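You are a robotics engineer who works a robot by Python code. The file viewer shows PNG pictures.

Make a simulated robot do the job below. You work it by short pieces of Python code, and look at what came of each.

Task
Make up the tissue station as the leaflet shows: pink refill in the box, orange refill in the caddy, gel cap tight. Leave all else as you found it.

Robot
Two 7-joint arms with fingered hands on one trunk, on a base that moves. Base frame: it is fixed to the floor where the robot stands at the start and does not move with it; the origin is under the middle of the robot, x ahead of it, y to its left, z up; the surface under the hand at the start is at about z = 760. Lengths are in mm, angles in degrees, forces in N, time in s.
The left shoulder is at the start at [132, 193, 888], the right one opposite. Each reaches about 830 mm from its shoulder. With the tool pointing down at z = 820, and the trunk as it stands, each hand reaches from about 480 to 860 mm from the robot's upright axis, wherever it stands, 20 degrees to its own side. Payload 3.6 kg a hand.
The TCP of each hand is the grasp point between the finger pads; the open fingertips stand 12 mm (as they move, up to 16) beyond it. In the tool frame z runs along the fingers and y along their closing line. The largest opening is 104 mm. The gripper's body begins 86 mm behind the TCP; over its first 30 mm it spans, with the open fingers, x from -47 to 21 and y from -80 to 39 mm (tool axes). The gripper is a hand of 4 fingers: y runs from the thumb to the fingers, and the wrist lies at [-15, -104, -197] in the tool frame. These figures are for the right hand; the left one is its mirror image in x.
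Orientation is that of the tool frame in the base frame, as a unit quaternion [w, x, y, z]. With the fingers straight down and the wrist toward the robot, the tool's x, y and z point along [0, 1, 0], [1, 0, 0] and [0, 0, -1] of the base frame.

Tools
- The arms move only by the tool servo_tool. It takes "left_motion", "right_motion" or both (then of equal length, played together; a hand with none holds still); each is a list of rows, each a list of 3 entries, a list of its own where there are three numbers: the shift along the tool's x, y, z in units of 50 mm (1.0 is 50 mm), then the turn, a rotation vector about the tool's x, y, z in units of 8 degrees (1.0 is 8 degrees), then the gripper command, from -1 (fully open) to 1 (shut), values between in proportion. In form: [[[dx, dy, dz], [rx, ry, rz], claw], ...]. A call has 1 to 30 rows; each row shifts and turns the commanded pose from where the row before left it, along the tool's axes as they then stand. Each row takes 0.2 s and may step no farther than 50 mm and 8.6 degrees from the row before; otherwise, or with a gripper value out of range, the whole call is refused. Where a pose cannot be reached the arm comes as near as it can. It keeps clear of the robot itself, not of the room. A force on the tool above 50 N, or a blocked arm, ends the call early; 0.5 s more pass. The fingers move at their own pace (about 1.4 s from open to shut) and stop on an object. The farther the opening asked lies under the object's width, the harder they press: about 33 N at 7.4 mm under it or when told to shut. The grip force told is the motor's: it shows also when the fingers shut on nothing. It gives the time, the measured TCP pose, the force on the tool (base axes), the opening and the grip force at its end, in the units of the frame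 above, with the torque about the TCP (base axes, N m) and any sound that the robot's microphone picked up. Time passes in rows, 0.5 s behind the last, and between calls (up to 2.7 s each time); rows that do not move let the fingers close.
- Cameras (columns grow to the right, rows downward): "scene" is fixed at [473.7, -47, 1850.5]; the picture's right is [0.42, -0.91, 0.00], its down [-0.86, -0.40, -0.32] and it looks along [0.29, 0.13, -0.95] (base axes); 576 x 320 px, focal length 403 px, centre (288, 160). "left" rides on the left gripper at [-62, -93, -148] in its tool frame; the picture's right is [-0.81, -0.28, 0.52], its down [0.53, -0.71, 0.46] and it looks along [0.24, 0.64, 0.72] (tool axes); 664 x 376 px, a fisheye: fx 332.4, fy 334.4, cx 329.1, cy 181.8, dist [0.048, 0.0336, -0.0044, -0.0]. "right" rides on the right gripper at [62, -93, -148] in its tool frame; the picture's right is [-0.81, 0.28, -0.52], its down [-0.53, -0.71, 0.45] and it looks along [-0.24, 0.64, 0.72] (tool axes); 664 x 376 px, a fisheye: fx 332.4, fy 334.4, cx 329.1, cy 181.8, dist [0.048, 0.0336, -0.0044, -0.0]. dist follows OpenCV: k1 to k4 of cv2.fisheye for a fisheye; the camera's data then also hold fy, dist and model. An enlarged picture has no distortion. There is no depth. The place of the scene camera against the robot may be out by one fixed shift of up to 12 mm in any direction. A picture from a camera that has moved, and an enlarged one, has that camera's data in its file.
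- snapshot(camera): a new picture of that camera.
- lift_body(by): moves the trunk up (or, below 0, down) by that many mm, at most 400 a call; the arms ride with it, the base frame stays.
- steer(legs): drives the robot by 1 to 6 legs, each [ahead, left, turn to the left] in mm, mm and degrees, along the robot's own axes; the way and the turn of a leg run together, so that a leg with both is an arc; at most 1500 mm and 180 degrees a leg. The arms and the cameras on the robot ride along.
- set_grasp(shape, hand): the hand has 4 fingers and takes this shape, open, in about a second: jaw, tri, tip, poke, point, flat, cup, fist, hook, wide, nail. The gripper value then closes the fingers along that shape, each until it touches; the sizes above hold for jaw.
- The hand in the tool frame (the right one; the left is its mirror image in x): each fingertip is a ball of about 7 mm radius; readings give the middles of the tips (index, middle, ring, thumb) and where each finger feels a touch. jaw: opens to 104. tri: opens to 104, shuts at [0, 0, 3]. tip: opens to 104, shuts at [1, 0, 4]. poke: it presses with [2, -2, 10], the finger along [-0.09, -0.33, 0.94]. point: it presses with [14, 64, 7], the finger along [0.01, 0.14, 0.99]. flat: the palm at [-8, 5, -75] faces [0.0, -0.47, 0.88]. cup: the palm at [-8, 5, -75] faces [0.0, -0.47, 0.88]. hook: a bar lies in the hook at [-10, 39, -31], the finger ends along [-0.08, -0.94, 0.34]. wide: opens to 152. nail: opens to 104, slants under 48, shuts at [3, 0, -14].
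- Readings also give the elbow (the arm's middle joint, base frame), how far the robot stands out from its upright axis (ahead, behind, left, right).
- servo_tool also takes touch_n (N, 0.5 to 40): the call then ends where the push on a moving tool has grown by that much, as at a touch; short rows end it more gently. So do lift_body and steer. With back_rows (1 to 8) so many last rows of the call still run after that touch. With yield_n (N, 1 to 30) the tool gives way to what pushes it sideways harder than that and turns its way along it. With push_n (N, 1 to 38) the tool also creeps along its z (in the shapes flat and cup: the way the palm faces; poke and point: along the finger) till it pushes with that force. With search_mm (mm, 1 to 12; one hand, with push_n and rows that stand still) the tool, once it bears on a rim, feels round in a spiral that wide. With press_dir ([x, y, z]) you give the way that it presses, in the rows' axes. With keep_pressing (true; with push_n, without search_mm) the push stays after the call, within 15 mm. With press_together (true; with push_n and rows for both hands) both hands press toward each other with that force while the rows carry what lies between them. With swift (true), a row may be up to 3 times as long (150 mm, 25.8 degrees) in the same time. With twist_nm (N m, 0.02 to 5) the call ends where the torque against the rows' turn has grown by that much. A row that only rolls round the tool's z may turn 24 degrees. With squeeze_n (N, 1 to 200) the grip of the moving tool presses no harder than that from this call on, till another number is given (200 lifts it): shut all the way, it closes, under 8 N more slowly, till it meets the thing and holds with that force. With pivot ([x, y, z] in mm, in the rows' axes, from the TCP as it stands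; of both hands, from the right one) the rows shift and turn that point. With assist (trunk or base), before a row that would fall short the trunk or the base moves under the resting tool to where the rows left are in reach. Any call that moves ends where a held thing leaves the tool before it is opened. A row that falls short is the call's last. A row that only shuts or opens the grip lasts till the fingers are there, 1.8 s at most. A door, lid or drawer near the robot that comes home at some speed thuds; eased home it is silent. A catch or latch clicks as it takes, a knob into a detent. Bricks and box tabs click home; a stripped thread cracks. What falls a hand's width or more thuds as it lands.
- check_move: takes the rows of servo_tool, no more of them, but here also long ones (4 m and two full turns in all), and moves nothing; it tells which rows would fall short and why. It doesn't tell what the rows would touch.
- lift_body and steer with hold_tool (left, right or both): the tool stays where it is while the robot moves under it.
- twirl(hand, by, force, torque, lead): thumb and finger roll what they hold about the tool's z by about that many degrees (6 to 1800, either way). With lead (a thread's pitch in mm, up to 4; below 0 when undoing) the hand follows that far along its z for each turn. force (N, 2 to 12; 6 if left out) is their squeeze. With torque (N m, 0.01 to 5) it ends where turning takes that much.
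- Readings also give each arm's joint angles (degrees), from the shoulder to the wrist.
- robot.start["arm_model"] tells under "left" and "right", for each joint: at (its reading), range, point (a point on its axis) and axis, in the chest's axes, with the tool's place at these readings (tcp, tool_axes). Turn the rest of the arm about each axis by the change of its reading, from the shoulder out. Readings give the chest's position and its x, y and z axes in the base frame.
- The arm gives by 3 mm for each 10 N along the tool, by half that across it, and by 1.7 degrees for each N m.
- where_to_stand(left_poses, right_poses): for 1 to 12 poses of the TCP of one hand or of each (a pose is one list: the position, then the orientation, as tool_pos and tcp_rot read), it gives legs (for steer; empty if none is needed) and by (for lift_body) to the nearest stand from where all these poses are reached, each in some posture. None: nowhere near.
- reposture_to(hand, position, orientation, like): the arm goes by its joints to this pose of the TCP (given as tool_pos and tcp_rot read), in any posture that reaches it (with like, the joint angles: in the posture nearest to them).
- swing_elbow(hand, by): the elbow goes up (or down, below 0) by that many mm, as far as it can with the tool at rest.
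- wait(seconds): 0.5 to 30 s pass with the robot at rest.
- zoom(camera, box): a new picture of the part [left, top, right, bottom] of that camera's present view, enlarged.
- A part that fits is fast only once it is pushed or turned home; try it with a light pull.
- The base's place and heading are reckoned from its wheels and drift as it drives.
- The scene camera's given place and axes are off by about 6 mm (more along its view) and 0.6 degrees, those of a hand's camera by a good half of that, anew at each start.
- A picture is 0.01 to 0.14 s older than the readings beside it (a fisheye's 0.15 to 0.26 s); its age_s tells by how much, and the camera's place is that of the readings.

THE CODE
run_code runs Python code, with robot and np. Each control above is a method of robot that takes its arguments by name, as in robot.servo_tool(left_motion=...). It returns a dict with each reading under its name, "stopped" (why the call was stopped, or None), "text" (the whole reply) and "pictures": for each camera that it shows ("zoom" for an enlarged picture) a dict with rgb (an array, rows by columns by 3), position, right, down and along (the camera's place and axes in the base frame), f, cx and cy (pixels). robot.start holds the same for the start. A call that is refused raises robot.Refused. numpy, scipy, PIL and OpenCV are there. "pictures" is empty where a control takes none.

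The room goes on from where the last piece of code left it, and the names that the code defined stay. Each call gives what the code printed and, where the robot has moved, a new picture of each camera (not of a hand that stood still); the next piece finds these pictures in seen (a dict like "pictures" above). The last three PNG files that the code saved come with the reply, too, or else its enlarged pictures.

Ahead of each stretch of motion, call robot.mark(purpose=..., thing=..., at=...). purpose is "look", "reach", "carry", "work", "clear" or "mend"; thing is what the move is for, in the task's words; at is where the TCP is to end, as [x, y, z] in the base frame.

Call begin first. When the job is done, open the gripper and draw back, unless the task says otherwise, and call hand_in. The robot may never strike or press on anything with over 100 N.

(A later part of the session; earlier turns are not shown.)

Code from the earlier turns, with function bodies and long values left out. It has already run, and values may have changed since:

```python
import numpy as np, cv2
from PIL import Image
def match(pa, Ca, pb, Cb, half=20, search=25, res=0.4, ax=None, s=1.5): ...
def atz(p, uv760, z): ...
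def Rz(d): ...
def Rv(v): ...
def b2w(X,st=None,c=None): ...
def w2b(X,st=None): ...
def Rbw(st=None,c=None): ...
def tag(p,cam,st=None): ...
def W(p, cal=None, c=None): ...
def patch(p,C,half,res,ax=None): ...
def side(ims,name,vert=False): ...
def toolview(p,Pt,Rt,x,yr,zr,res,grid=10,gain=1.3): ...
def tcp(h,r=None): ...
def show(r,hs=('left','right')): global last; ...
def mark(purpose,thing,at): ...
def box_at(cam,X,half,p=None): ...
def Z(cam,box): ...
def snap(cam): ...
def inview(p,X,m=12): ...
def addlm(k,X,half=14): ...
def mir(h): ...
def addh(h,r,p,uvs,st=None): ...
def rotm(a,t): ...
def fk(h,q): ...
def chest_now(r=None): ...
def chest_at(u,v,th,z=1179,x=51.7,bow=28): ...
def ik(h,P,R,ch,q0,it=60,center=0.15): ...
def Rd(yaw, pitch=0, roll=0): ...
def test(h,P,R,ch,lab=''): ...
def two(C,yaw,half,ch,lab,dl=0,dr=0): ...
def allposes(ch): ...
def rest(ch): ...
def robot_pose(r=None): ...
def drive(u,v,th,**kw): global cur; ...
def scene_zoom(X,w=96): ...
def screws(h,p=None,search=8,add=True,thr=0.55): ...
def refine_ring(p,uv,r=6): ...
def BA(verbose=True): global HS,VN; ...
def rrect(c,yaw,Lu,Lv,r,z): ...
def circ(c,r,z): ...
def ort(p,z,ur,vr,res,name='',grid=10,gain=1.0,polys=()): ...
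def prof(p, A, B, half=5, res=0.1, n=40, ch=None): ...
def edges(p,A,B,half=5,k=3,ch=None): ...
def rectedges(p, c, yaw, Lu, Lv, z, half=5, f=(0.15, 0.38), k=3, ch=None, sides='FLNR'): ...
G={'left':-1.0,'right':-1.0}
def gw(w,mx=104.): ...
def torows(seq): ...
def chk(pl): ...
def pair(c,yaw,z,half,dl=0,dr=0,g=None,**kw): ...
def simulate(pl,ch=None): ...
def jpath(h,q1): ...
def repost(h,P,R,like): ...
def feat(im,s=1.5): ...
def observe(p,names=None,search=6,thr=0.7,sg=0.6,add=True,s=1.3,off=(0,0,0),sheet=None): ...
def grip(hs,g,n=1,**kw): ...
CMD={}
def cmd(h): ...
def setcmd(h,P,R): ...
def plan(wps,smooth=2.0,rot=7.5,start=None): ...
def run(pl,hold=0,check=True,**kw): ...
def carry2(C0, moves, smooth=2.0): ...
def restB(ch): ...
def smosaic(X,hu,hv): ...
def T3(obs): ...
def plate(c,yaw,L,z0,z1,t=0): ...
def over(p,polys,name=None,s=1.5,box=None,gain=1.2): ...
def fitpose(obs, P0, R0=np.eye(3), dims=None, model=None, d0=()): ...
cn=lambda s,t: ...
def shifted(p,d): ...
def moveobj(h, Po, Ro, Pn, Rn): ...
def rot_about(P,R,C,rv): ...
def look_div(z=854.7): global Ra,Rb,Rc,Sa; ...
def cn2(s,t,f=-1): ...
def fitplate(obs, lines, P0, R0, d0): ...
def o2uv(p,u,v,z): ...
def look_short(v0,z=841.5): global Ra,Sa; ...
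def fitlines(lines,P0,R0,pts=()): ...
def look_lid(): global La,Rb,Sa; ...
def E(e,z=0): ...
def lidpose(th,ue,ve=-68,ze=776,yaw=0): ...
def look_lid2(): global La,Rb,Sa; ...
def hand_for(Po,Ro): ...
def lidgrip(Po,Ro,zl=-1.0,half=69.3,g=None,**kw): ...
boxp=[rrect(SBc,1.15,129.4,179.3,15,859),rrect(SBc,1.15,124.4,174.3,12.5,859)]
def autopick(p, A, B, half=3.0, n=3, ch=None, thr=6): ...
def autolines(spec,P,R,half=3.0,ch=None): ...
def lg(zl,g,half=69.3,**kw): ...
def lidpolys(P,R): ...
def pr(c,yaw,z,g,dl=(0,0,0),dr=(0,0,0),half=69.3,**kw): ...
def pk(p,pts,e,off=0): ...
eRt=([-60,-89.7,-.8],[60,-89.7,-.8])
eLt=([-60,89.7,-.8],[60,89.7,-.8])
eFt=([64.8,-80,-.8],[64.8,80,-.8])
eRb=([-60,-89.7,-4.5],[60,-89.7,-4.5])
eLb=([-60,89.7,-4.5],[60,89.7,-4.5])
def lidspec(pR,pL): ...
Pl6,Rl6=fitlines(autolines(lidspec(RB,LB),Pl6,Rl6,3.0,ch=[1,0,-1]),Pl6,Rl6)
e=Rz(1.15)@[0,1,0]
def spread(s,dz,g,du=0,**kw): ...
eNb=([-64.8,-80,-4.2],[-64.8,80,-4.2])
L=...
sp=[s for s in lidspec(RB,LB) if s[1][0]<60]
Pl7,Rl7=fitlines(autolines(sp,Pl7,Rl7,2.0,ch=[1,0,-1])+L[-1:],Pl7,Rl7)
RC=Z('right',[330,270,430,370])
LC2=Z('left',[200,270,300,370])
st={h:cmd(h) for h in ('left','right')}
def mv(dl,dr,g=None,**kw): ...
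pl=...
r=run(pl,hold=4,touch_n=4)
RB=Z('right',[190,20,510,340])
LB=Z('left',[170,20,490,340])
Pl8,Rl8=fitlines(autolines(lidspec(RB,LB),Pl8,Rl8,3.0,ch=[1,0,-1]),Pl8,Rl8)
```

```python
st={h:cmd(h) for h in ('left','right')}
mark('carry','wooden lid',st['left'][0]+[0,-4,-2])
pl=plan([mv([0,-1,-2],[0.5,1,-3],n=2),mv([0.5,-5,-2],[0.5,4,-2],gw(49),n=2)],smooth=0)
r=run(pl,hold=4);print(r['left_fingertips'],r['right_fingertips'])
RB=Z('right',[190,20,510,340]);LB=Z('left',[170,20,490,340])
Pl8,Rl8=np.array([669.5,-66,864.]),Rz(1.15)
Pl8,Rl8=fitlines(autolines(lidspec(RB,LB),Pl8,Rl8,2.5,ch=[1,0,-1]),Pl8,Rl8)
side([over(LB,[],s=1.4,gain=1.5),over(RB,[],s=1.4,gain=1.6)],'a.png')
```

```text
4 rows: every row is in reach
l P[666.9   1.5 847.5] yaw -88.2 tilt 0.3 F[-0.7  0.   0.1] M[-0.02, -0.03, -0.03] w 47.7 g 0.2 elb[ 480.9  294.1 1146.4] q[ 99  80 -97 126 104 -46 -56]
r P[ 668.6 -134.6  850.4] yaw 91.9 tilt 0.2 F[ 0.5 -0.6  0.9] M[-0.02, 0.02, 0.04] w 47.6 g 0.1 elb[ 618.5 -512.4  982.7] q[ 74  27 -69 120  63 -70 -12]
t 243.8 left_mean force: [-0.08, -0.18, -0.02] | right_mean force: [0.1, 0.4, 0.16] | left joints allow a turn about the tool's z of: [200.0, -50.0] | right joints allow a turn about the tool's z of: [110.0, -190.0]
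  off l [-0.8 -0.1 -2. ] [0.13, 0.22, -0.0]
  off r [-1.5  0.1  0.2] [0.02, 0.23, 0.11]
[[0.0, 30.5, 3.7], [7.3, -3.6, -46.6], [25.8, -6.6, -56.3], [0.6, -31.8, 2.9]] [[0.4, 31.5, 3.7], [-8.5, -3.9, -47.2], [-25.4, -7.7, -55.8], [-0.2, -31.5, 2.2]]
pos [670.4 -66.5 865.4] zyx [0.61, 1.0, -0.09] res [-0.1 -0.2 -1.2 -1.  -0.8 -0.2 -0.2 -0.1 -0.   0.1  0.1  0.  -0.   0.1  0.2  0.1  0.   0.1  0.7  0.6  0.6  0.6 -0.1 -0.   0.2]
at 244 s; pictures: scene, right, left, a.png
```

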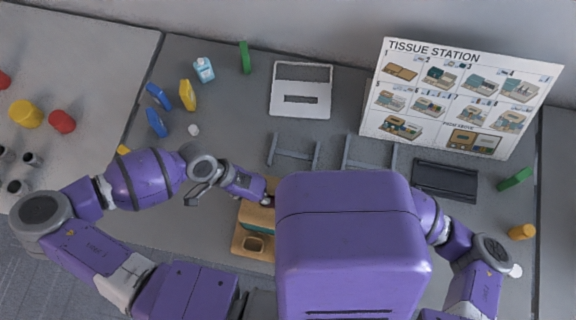

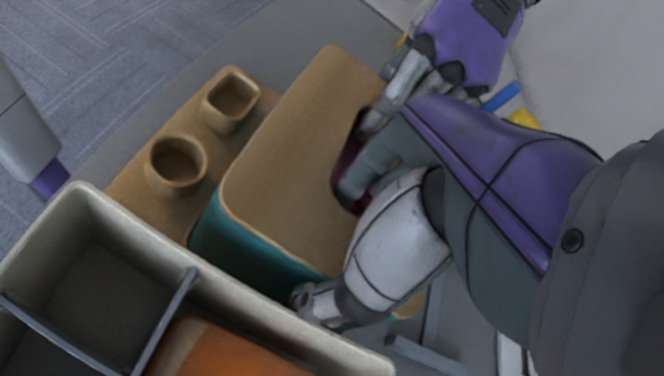

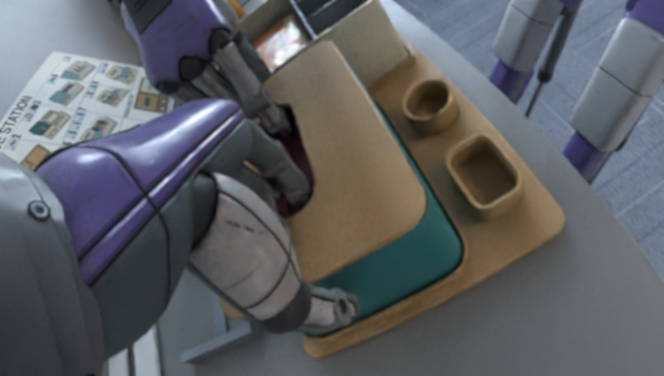

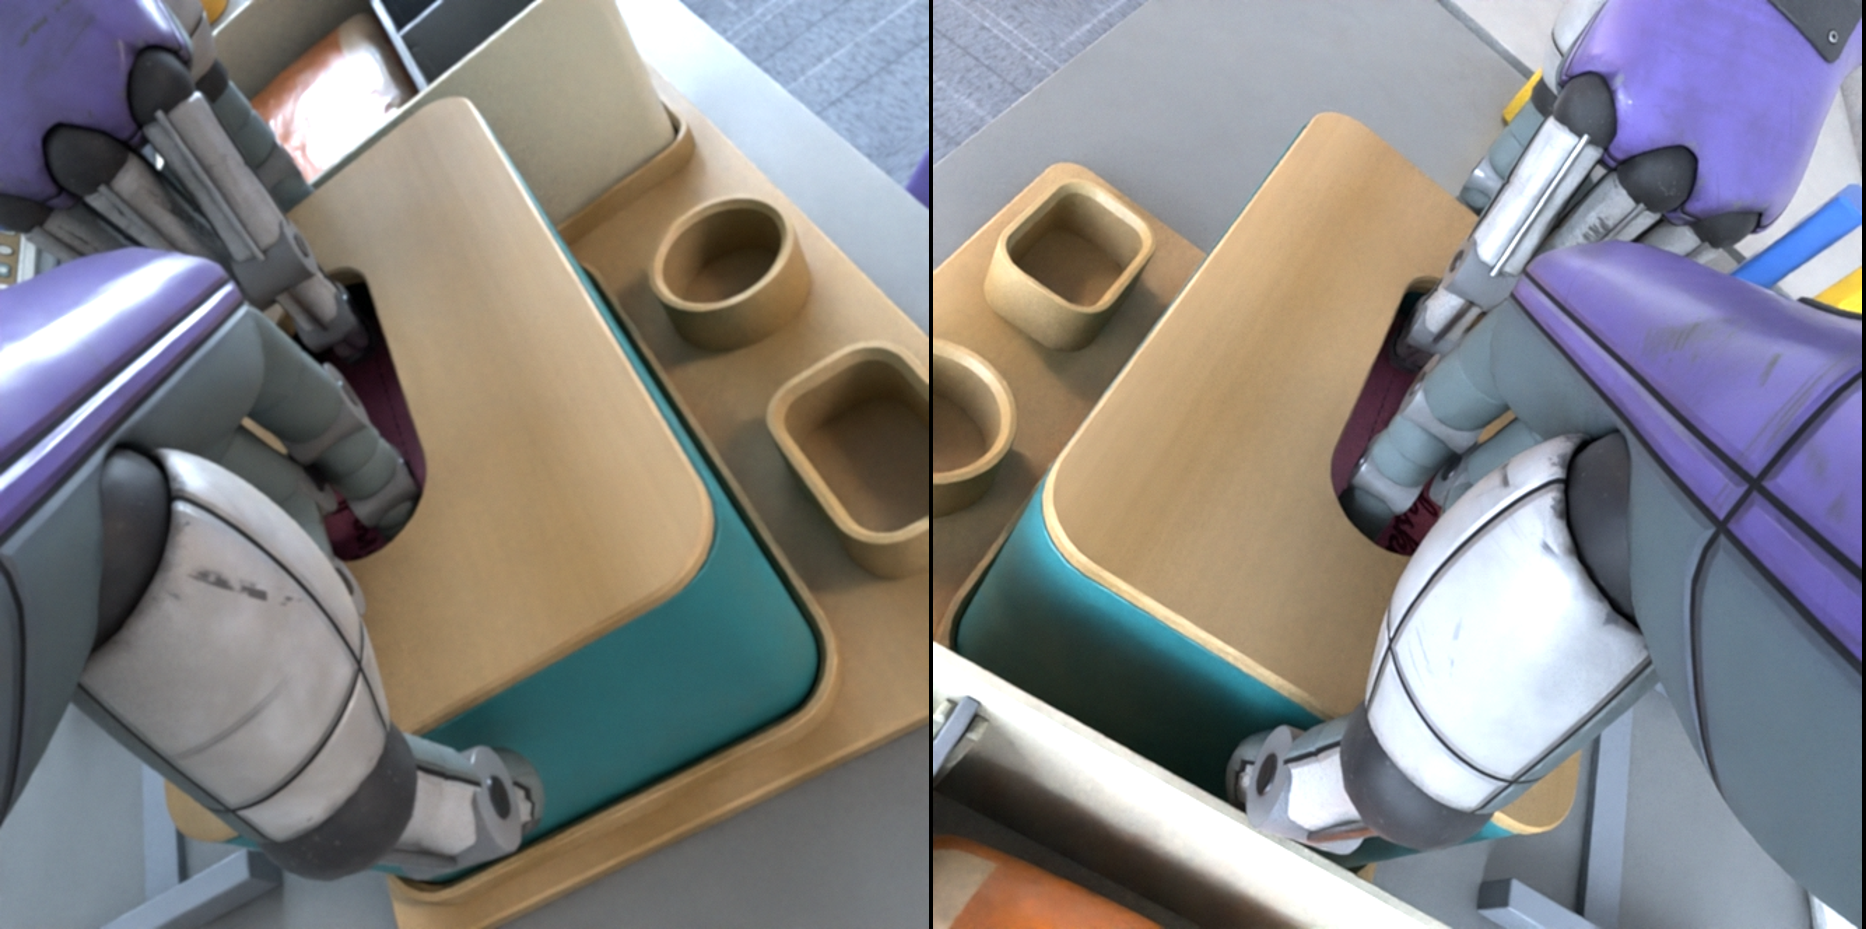

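```python
a=Z('left',[350,160,450,260]);b=Z('right',[200,170,300,270]);c=Z('right',[350,270,430,350]);d_=Z('left',[210,270,290,350])
side([over(x,[],s=0.72,gain=1.6) for x in (d_,a,b,c)],'a.png')
```

```text
at 244 s; pictures: a.png
```

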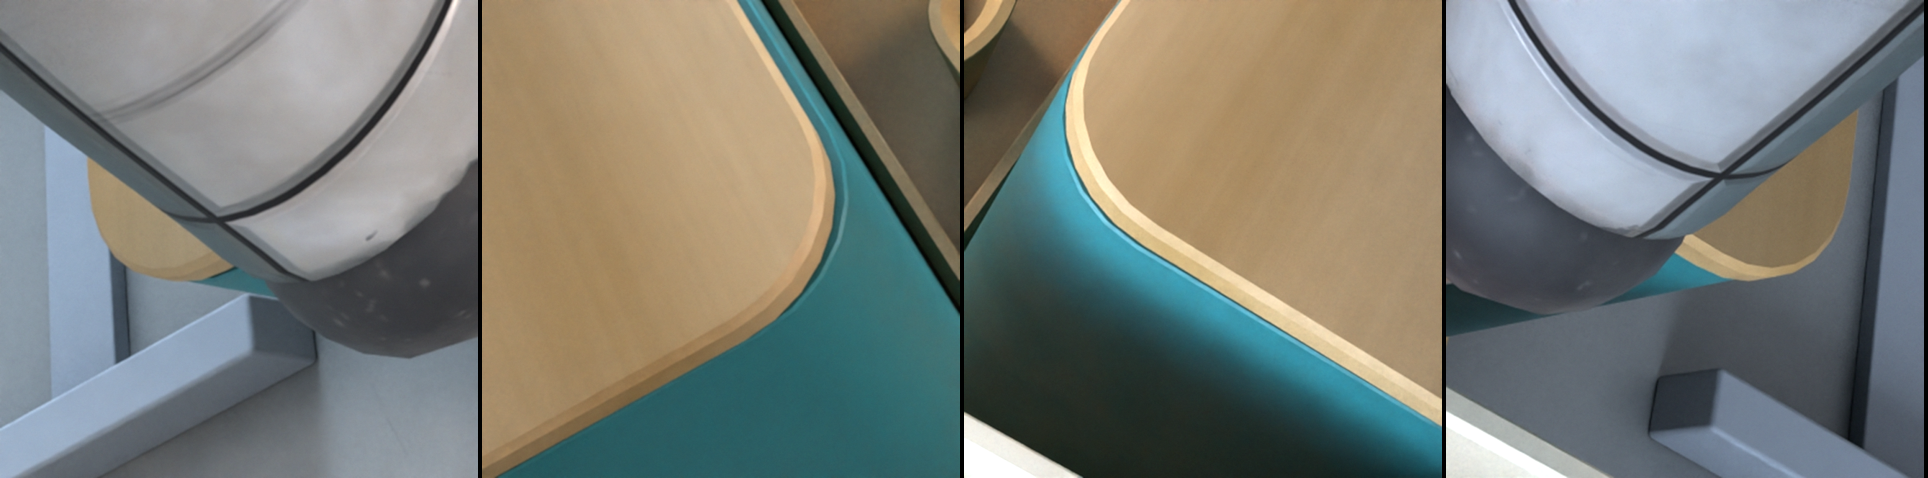

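```python
C=np.array([669.5,-66.3])
mark('work','wooden lid',[668,3,870])
st={h:cmd(h) for h in ('left','right')}
pl=plan([mv([0,0,20],[0,0,20],gw(50),v=10),pr(C,1.8,883,gw(44),v=8),pr(C,1.8,884,gw(16),n=3)],smooth=1)
r=run(pl)
r=run(plan([pr(C,1.8,868,gw(16),dr=(0,0,-1),v=4)]),hold=2,touch_n=13);print(r['left_fingertips'],r['right_fingertips'])
```

```text
8 rows: every row is in reach
l P[666.3   5.  882.8] yaw -88.2 tilt 0.3 F[ 0.1 -0.9  0.1] M[-0.01, -0.02, -0.01] w 14.6 g 0.0 elb[ 470.3  297.2 1153.2] q[102  82 -93 128 106 -51 -54]
r P[ 671.3 -135.7  886.1] yaw 91.9 tilt 0.2 F[-0.4 -0.2  0.1] M[0.02, 0.02, -0.02] w 14.6 g 0.1 elb[ 630.2 -512.   997.9] q[ 78  27 -66 123  66 -74  -9]
t 247.4 left joints allow a turn about the tool's z of: [180.0, -40.0] | right joints allow a turn about the tool's z of: [80.0, -190.0]
  off l [-1.1  2.  -1.2] [0.13, 0.22, -0.0]
  off r [-0.4 -0.2  2.1] [0.02, 0.23, 0.11]
7 rows: every row is in reach
STOPPED stopped in row 7 (left hand): the force on the tool changed by as much as was asked; the commanded pose now lies on the row's line, as far along as the tool got
l P[666.9   3.9 874.3] yaw -88.2 tilt 0.3 F[ 0.3 -0.1  0.8] M[-0.01, 0.03, -0.03] w 17.1 g 0.0 elb[ 475.5  296.8 1154.6] q[103  81 -97 128 106 -49 -55]
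r P[ 671.2 -135.1  874.1] yaw 91.9 tilt 0.3 F[-0.7  0.1  0.1] M[-0.01, 0.0, -0.03] w 17.6 g 0.1 elb[ 626.  -509.9  992.7] q[ 76  27 -67 122  65 -72 -10]
t 249.3 left_touch: [-, -, -, [-2.7, -19.1, 11.5]] | left joints allow a turn about the tool's z of: [180.0, -40.0] | right joints allow a turn about the tool's z of: [80.0, -190.0] | stopped in row 7 (left hand): the force on the tool changed by as much as was asked; the commanded pose now lies on the row's line, as far along as the tool got
  off l [-0.5  0.9  6.3] [0.13, 0.22, -0.0]
  off r [-0.5  0.4  7.1] [0.24, 0.09, 0.11]
[[-0.2, 14.8, 4.1], [9.3, -4.8, -47.0], [25.8, -6.6, -56.3], [0.1, -15.9, 3.3]] [[-0.7, 15.0, 5.1], [-7.6, -3.5, -46.3], [-25.6, -7.2, -55.6], [0.3, -16.0, 3.4]]
at 249 s; pictures: scene, right, left
```

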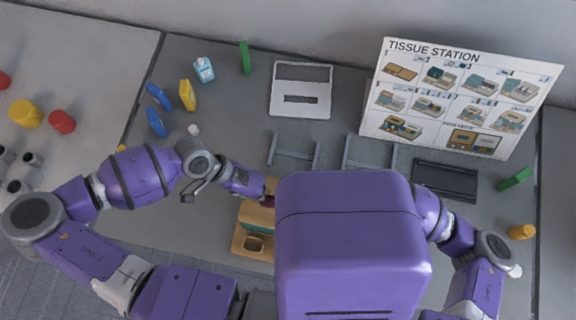

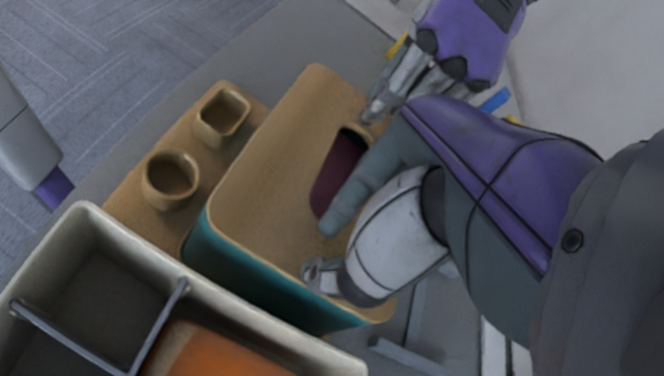

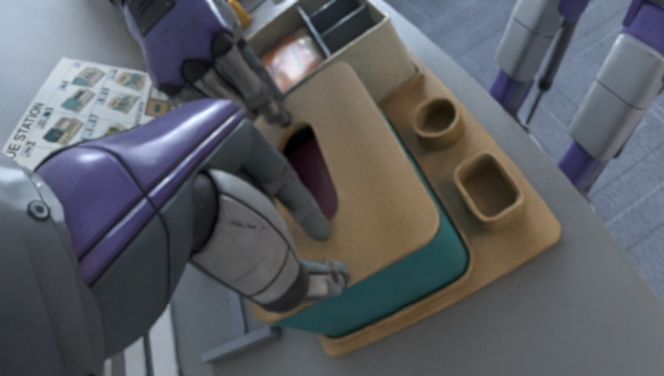

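```python
SW=smosaic(np.array([1045,-43,770.]),110,110)
ort(SW,770,(935,1155),(-155,70),0.2,'a.png',10,1.2);pass
```

```text
at 249 s; pictures: a.png
```

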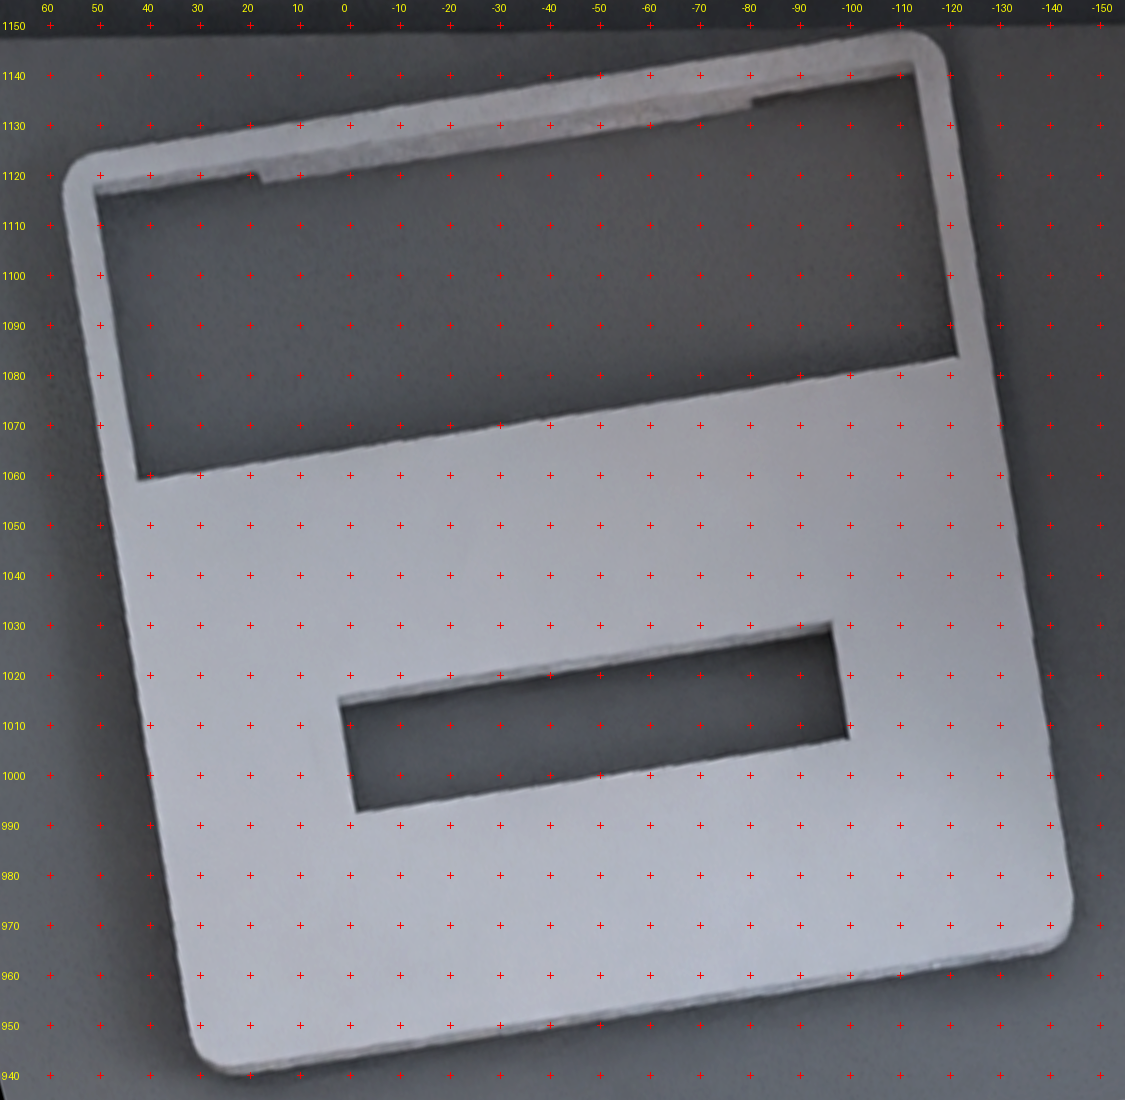

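```python
WC=np.array([1045.6,-43.7,770.]);WY=8.55
def wpolys(P,R):
    def rc(x0,x1,h): return np.array([[x0,-h,0],[x1,-h,0],[x1,h,0],[x0,h,0],[x0,-h,0.]])
    return [rrect([0,0],0,184.6,178.3,9,0)@R.T+P,rc(-46.2,-22.7,50)@R.T+P,rc(26,85.7,83)@R.T+P]
web=WC+Rz(WY)@[1.65,0,0]
mark('reach','white lid',web+[0,0,55])
Pl_c,Rl_c=cmd('left');Pr,Rr=cmd('right')
pl=plan([dict(left=(Pl_c+[4,3,28],Rl_c,gw(30)),right=(Pr+[3,-6,28],Rr,gw(30)),v=15),
         dict(left=([860,-10,900],Rd(-45),gw(80)),right=([730,-340,935],Rd(85),gw(30)),v=35,rot=8),
         dict(left=(web+[-4,0,58],Rd(WY),-1),right=([775,-500,930],Rd(80),gw(30)),v=30,rot=8)]);simulate(pl)
r=run(pl)
if r and not r['stopped']:
    r=robot.set_grasp(shape='tri',hand='left');G['left']=-1;show(r,['left'])
    LW=Z('left',[190,40,510,360]);over(LW,wpolys(WC,Rz(WY)),'a.png',s=1.7,gain=1.4)
```

```text
left least margin 16 lowest elbow 1075 end [ 97.  23. -79.  56.  44. -56.  52.]
right least margin 17 lowest elbow 996 end [ 76.  74. -48. 100. 112. -74. -62.]
17 rows: every row is in reach
l P[1043.9  -43.2  830.9] yaw 8.6 tilt 0.1 F[ 0.2 -0.  -1.1] M[-0.05, -0.02, 0.01] w 91.6 g 0.2 elb[ 690.7   90.4 1099.4] q[103  23 -92  56  52 -51  57]
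r P[ 775.1 -501.9  931. ] yaw 80.2 tilt 0.4 F[-0.5  0.2  0.5] M[-0.03, 0.02, -0.02] w 31.1 g 0.1 elb[ 489.2 -683.8 1110.2] q[ 71  72 -42 100 110 -76 -61]
t 253.2 left joints allow a turn about the tool's z of: [30.0, -40.0] | right joints allow a turn about the tool's z of: [190.0, -130.0]
  off l [0.7 0.3 2.9] [-0.08, 0.08, 0.01]
  off r [ 0.1 -1.9  1. ] [-0.29, -0.29, 0.19]
l P[1043.6  -42.7  830.5] yaw 8.5 tilt 0.0 F[ 0.1  0.3 -0.2] M[-0.05, -0.02, 0.01] w 99.3 g 0.0 elb[ 690.7   86.9 1101. ] q[103  23 -93  56  52 -51  57]
t 254.1
at 254 s; pictures: scene, right, left, a.png
```

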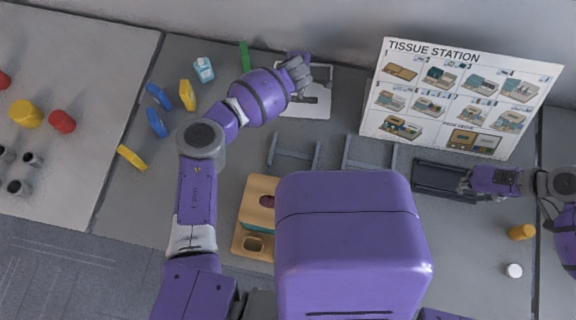

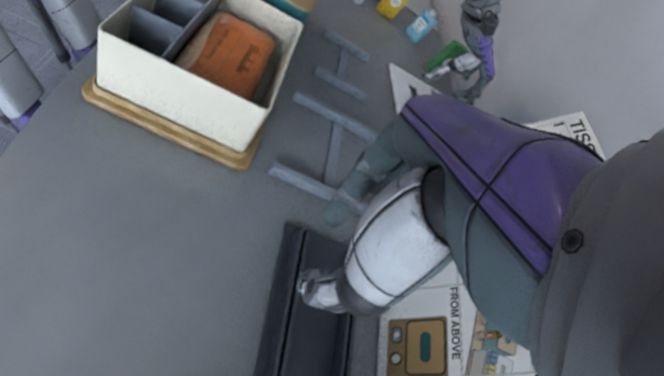

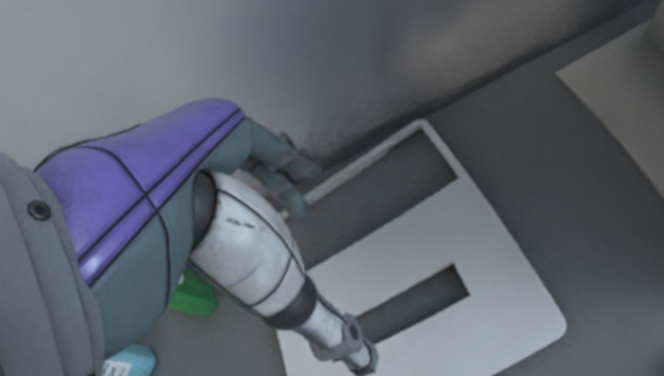

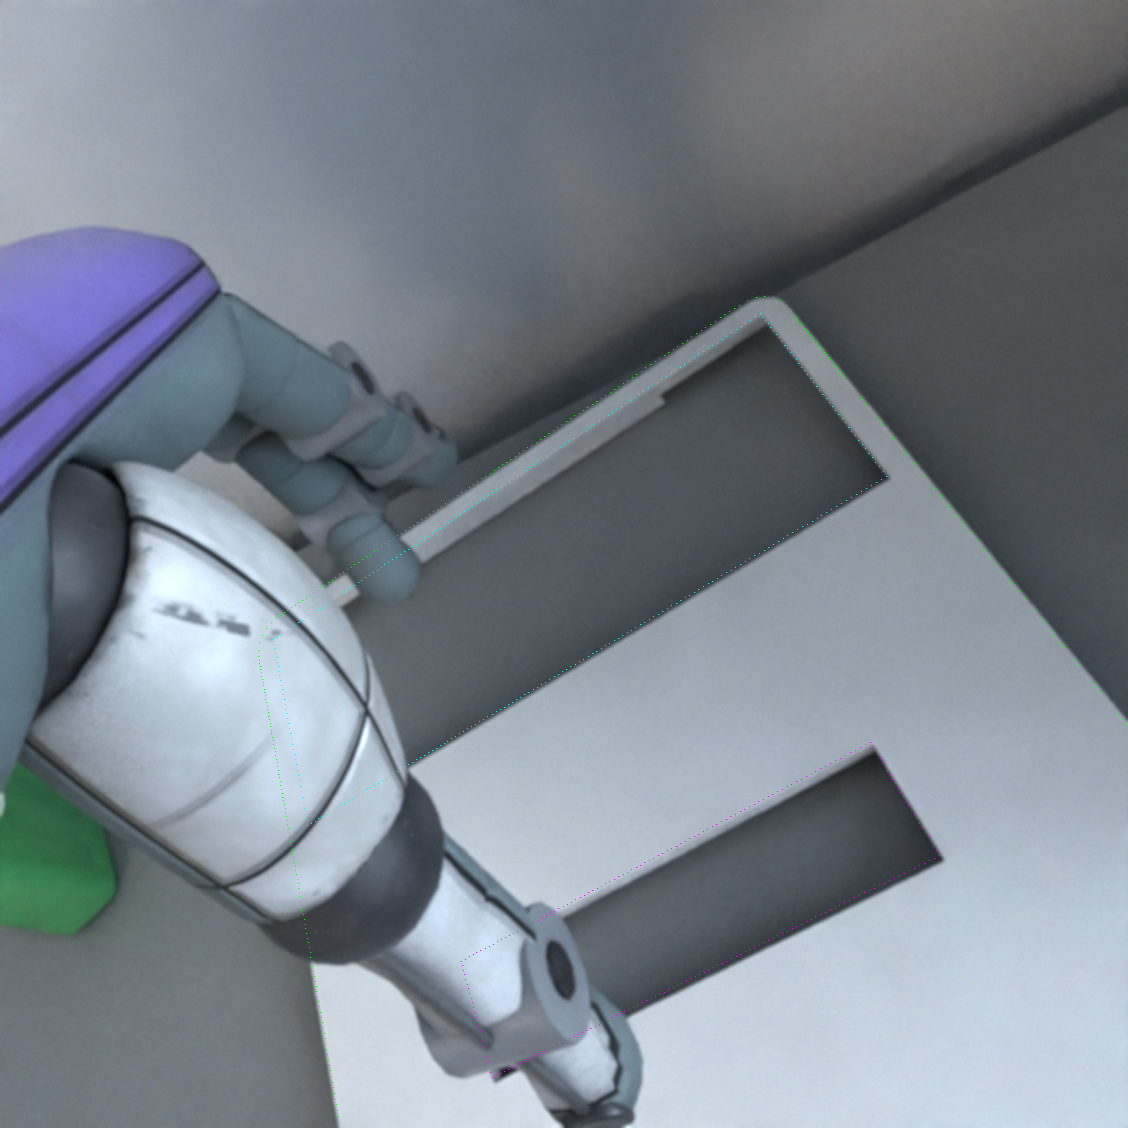

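```python
web=WC+Rz(WY)@[1.3,0,0]
mark('reach','white lid',web+[0,0,2])
pl=plan([dict(left=(web+[-1,-0.5,26],Rd(WY),gw(57)),v=10,n=4),dict(left=(web+[-0.5,-0.5,8],Rd(WY),gw(57)),v=6)])
r=run(pl,hold=3,touch_n=5);print(r['left_fingertips'])
LW=Z('left',[220,130,450,360]);over(LW,wpolys(WC,Rz(WY)),'a.png',s=1.5,gain=1.4)
Pt,Rt=tcp('left');print((np.array(r['left_fingertips'])@Rt.T+Pt-WC)@Rz(WY))
```

```text
10 rows: every row is in reach
l P[1047.6  -43.1  778.2] yaw 8.5 tilt 0.0 F[0.  0.6 0.8] M[-0.02, -0.02, 0.01] w 56.7 g 0.0 elb[ 689.4   63.9 1073. ] q[ 98  18 -92  45  51 -45  54]
t 257.2 left_mean force: [-0.14, 0.4, 0.14] | right_mean force: [-0.25, -0.21, -0.17] | left joints allow a turn about the tool's z of: [20.0, -30.0]
  off l [1.2 0.9 0.2] [0.0, 0.0, -0.08]
[[-8.0, 34.8, 4.2], [9.1, 35.5, 4.0], [25.8, -6.6, -56.3], [-0.3, -36.2, 2.4]]
[[ 36.9  -7.8   4. ]
 [ 37.6   9.3   4.2]
 [ -4.5  26.1  64.5]
 [-34.1   0.1   5.8]]
at 257 s; pictures: scene, left, a.png
```

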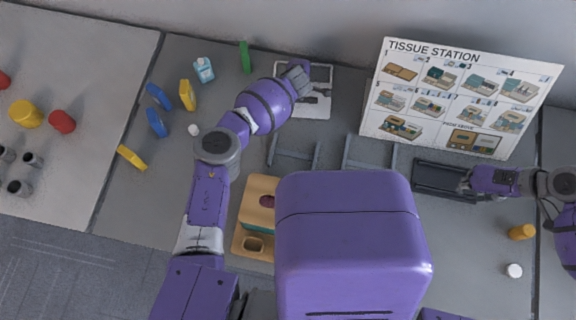

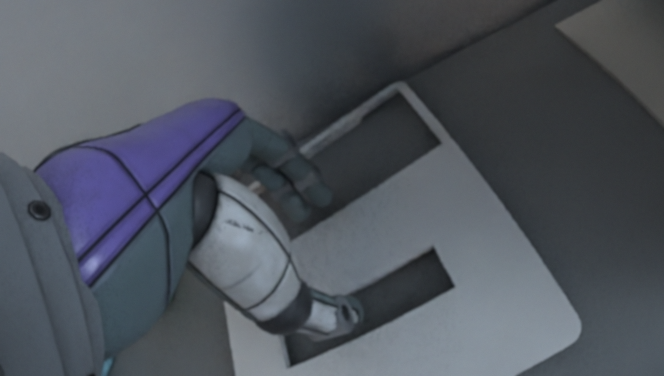

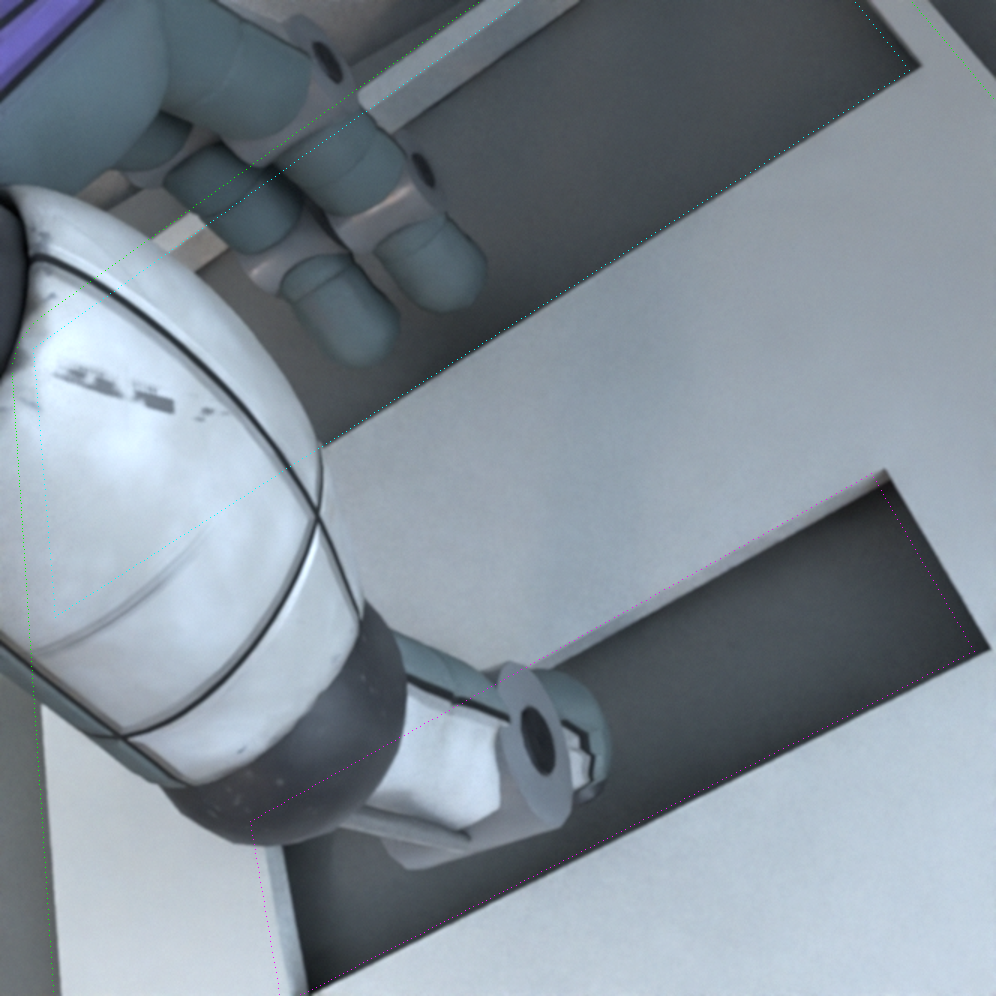

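```python
P,R=cmd('left')
r=run(plan([dict(left=(P+[0,0,-5],Rd(WY,1.3),gw(57)),v=2.5)]),touch_n=5)
r=robot.servo_tool(left_motion=[[[0,0,0],[0,0,0],gw(57)]]*3,push_n=4);show(r,['left']);print(r['left_fingertips']);CMD.pop('left',None)
```

```text
4 rows: every row is in reach
l P[1048.   -42.6  773. ] yaw 8.5 tilt 1.2 F[-0.7 -0.5  0.1] M[-0.01, 0.01, 0.06] w 56.7 g 0.1 elb[ 685.9   62.1 1069.5] q[ 97  18 -92  46  48 -44  57]
t 258.2 left joints allow a turn about the tool's z of: [20.0, -30.0]
  off l [1.6 1.4 0. ] [0.26, 0.14, -0.08]
l P[1047.1  -42.8  772. ] yaw 8.5 tilt 1.2 F[0.4 0.  5.3] M[-0.05, 0.2, -0.02] w 56.7 g 0.1 elb[ 691.5   59.9 1068.8] q[ 97  18 -92  45  49 -43  56]
t 259.0 left_mean force: [0.36, 0.37, 1.92] | left_touch: [-, -, -, [-4.1, -41.4, 11.5]] | right_mean force: [0.07, 0.0, 0.03] | left joints allow a turn about the tool's z of: [20.0, -30.0]
[[-8.0, 34.8, 4.2], [9.1, 35.5, 4.0], [25.8, -6.6, -56.3], [-0.4, -37.5, 3.3]]
at 259 s; pictures: scene, left
```

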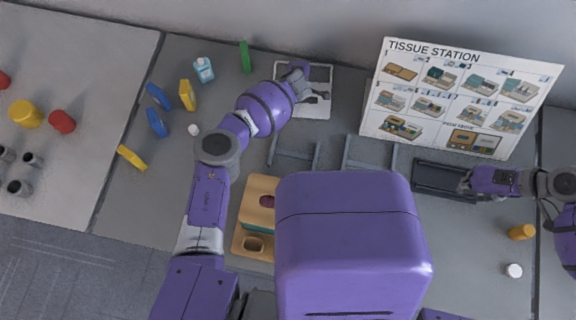

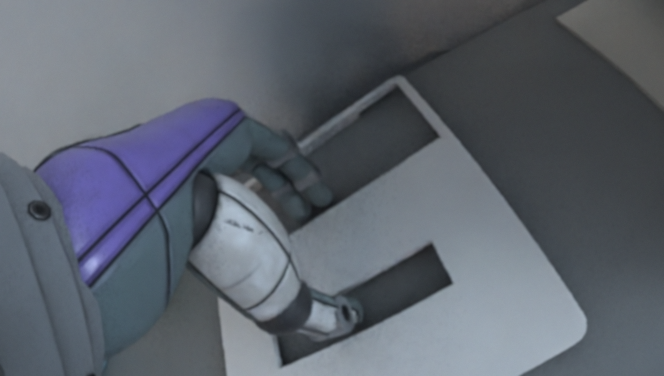

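```python
g=gw(57)
r=robot.servo_tool(left_motion=[[[0,0,0],[0.7/8,0,0],g]]*2+[[[0,0,0],[0,0,0],g]]*3,push_n=5);show(r,['left']);print(r['left_fingertips'])
r=robot.servo_tool(left_motion=[[[0,0,0],[0,0,0],1]]*2,push_n=5,squeeze_n=8);G['left']=1;show(r,['left']);print(r['left_fingertips'])
LW=Z('left',[220,130,450,360]);over(LW,wpolys(WC,Rz(WY)),'a.png',s=1.5,gain=1.4);pass
```

```text
l P[1048.1  -43.6  771.5] yaw 8.4 tilt 0.2 F[0.2 0.9 6.1] M[0.03, -0.01, 0.02] w 56.9 g 0.1 elb[ 689.8   56.5 1069.2] q[ 97  17 -92  42  51 -43  54]
t 260.5 left_mean force: [-0.39, 0.96, 4.61] | left_touch: [[-13.0, 38.2, 12.6], [11.9, 33.6, 12.0], -, [-4.5, -41.5, 11.7]] | right_mean force: [-0.04, 0.03, 0.19] | left joints allow a turn about the tool's z of: [20.0, -30.0]
[[-8.0, 35.7, 4.1], [9.1, 35.5, 2.8], [25.8, -6.6, -56.3], [-0.4, -37.5, 3.3]]
l P[1048.   -44.   771.8] yaw 8.4 tilt 0.2 F[0.7 0.1 3.6] M[-0.01, 0.0, -0.01] w 45.3 g 4.7 elb[ 689.4   55.2 1068.9] q[ 97  17 -91  43  51 -43  54]
t 261.4 left_mean force: [-0.09, 0.17, 4.64] | left_touch: [[-11.1, 25.7, 9.5], [10.6, 24.0, 8.4], -, [-0.5, -31.1, 6.7]] | right_mean force: [-0.04, -0.03, -0.24] | left joints allow a turn about the tool's z of: [20.0, -30.0]
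[[-9.1, 27.5, 4.6], [9.0, 27.6, 4.2], [25.8, -6.6, -56.3], [-0.4, -33.7, 2.4]]
at 261 s; pictures: scene, left, a.png
```

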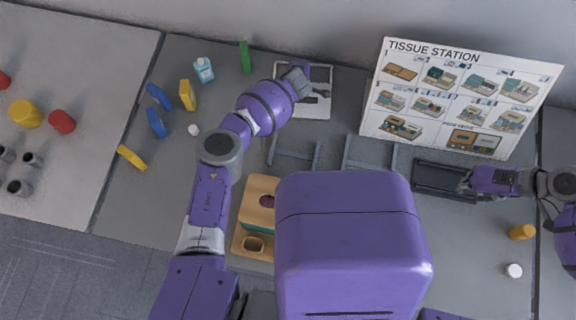

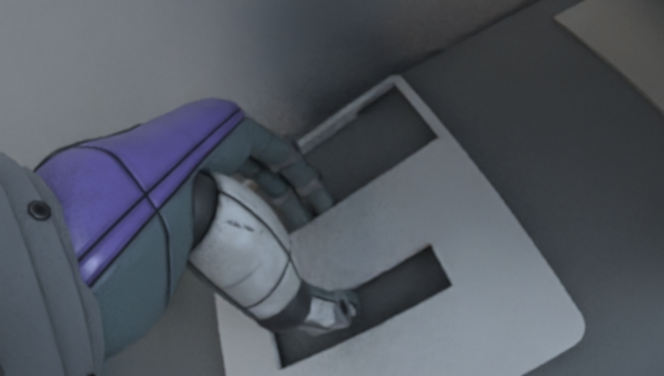

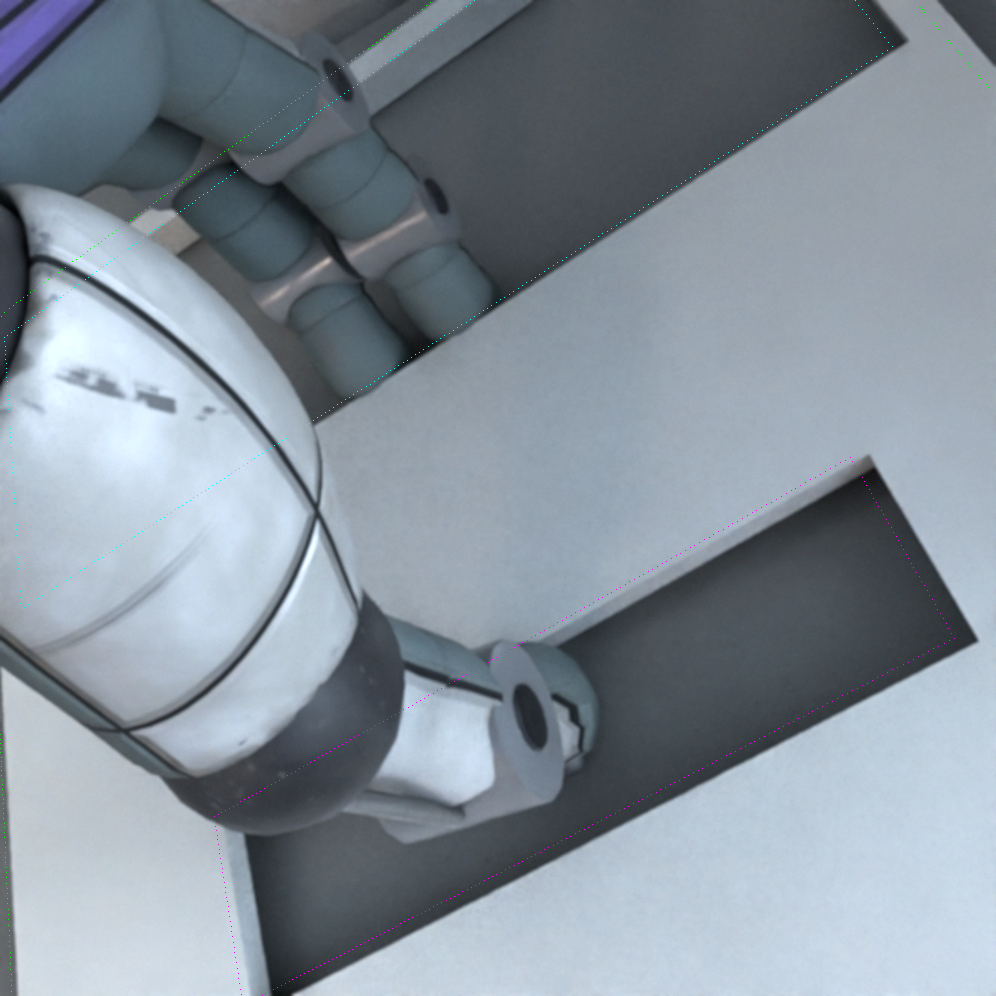

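```python
CMD.pop('left',None);P,R=cmd('left')
mark('carry','white lid',P+[0,0,12])
r=run(plan([dict(left=(P,R,1),n=2),dict(left=(P+[-2,0,12],R,1),v=3)],smooth=1),hold=4);print(r['left_fingertips'])
LW=Z('left',[200,20,540,360]);Pt,Rt=tcp('left');Pw=WC+Pt-P
def wspec(p): return [(p,[26,-78,0],[26,10,0],4),(p,[-46.2,-46,0],[-46.2,20,0],3),(p,[30,-83,0],[82,-83,0],2),(p,[-44,-50,0],[-25,-50,0],1),(p,[92.3,-75,0],[92.3,-30,0],2),(p,[-50,-89.15,-3],[80,-89.15,-3],4),(p,[-70,89.15,0],[-35,89.15,0],2)]
Pw,Rw=fitlines(autolines(wspec(LW),Pw,Rz(WY),4),Pw,Rz(WY));print('in hand',Rt.T@(Pw-Pt))
over(LW,wpolys(Pw,Rw),'a.png',s=1.6,gain=1.4)
RW=Z('right',[370,30,480,140]);over(RW,wpolys(Pw,Rw),'b.png',s=1.2,gain=1.4);pass
```

```text
8 rows: every row is in reach
l P[1045.4  -41.9  781.5] yaw 8.3 tilt 0.2 F[ 0.6 -0.6 -1.2] M[-0.01, -0.04, 0.02] w 43.0 g 8.1 elb[ 687.1   66.  1072.3] q[ 98  19 -91  46  50 -45  55]
t 264.0 left_mean force: [0.08, 0.1, -0.62] | left_touch: [[-8.4, 22.2, 3.9], [8.9, 22.6, 3.6], -, [-0.2, -25.2, 4.4]] | right_mean force: [0.0, -0.28, -0.22] | left joints allow a turn about the tool's z of: [20.0, -30.0]
  off l [-0.6  2.1 -2.3] [0.0, 0.16, -0.09]
[[-7.7, 27.4, 3.7], [8.7, 27.5, 4.5], [25.0, -3.3, -66.2], [0.1, -31.3, 2.6]]
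pos [1041.7  -45.2  776.8] zyx [9.11, -1.61, -1.74] res [-0.1  0.1  0.5 -0.5 -0.1  0.   0.1  0.1 -0.1 -0.2  0.2]
in hand [-2.6 -4.2  4.7]
at 264 s; pictures: scene, left, a.png, b.png
```

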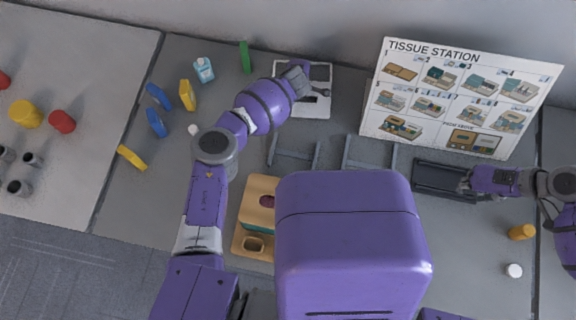

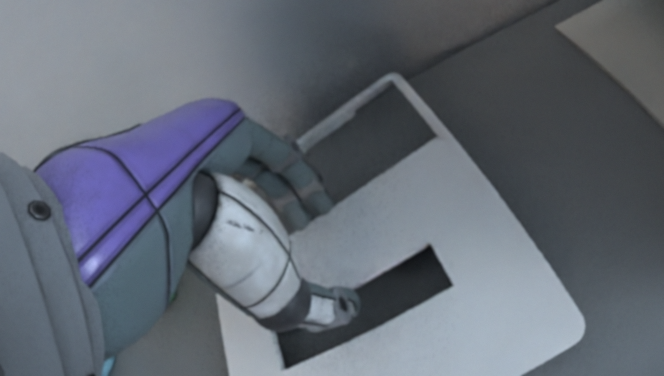

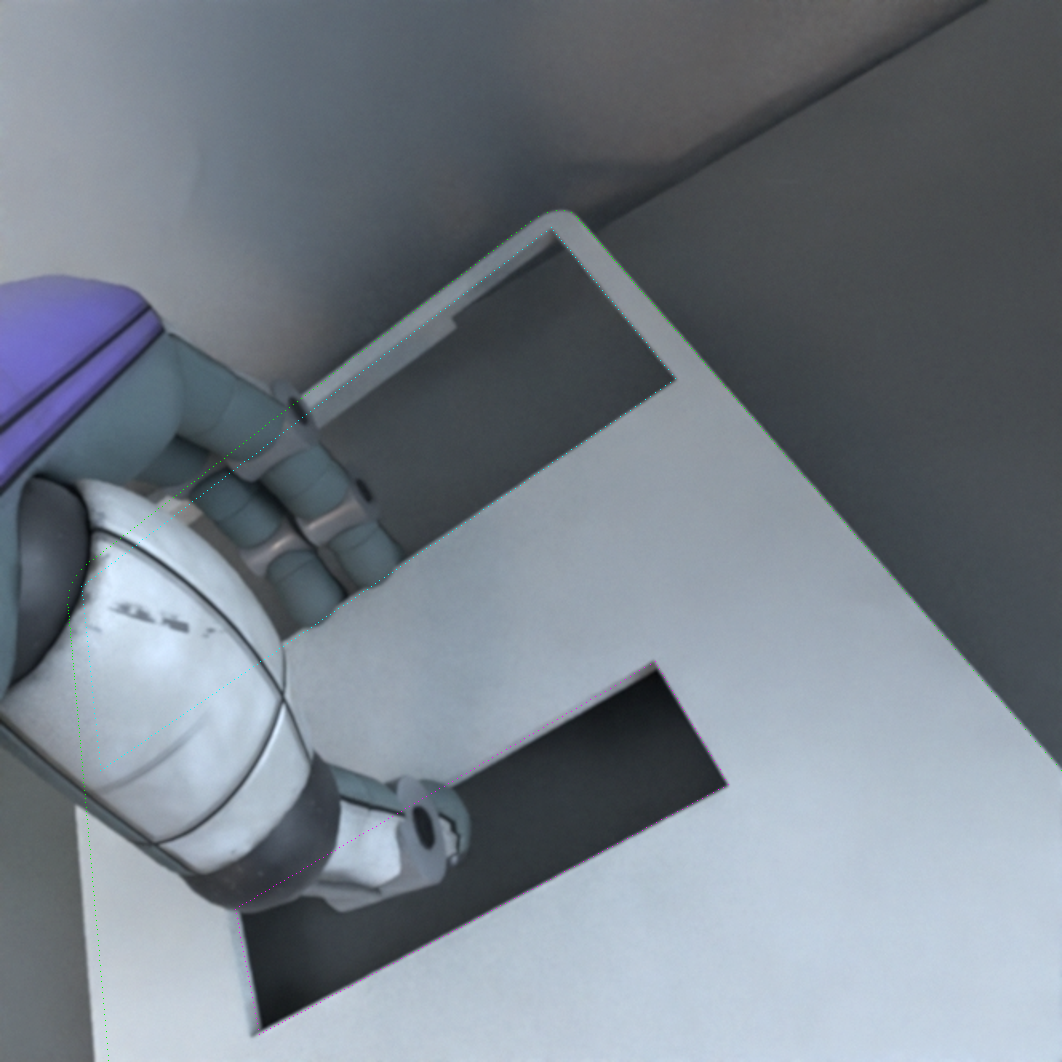

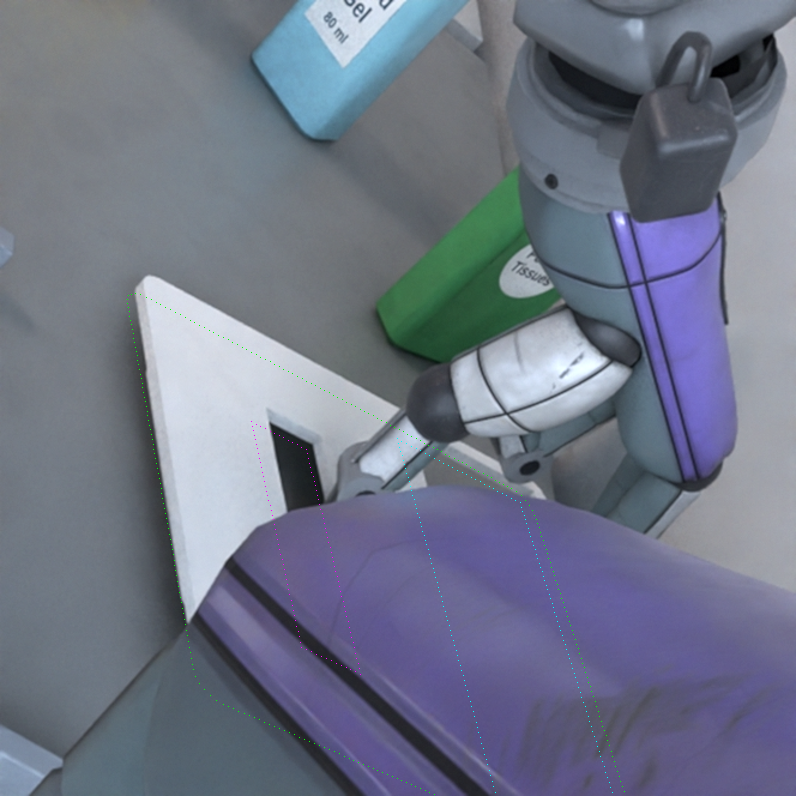

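```python
def wedge_probe(p,P,R):
    out=[]
    for a,b in (([-46.2,-46,0],[-46.2,-10,0]),([-46.2,0,0],[-46.2,40,0]),([26,-78,0],[26,-30,0]),([92.3,-75,0],[92.3,-30,0]),([-50,-89.15,-3],[0,-89.15,-3]),([30,-89.15,-3],[80,-89.15,-3]),([-70,89.15,0],[-35,89.15,0])):
        u=autopick(p,P+R@np.array(a,float),P+R@np.array(b,float),5,1);out.append(u[0] if u else [np.nan]*2)
    return np.array(out)
e0=wedge_probe(LW,Pw,Rw);LW0=LW
r=robot.wait(seconds=2);show(r,['left']);print(r['left_fingertips'])
LW=Z('left',[200,20,540,360]);e1=wedge_probe(LW,Pw,Rw)
print(np.round(np.linalg.norm(e1-e0,axis=1),2).tolist(),LW['f'])
a=np.asarray(LW0['rgb']).astype(int);b=np.asarray(LW['rgb']).astype(int)
Image.fromarray((128+3*(b-a)).clip(0,255).astype('uint8')).save('a.png')
```

```text
l P[1045.4  -42.   781.4] yaw 8.3 tilt 0.2 F[ 0.5  0.5 -1.2] M[0.01, -0.0, 0.0] w 43.0 g 7.8 elb[ 687.1   66.  1072.3] q[ 98  19 -91  46  50 -45  55]
t 266.0 left_mean force: [0.13, 0.15, -0.75] | left_touch: [[-7.9, 22.0, 4.1], [9.4, 21.7, 4.1], -, [-0.3, -26.2, 4.0]] | right_mean force: [0.04, -0.01, 0.08]
[[-7.7, 27.4, 3.7], [8.7, 27.5, 4.5], [25.0, -3.3, -66.2], [0.1, -31.3, 2.6]]
[0.06, 0.01, 0.06, 0.11, 0.58, 0.46, nan] 535.4
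at 266 s; pictures: scene, a.png
```

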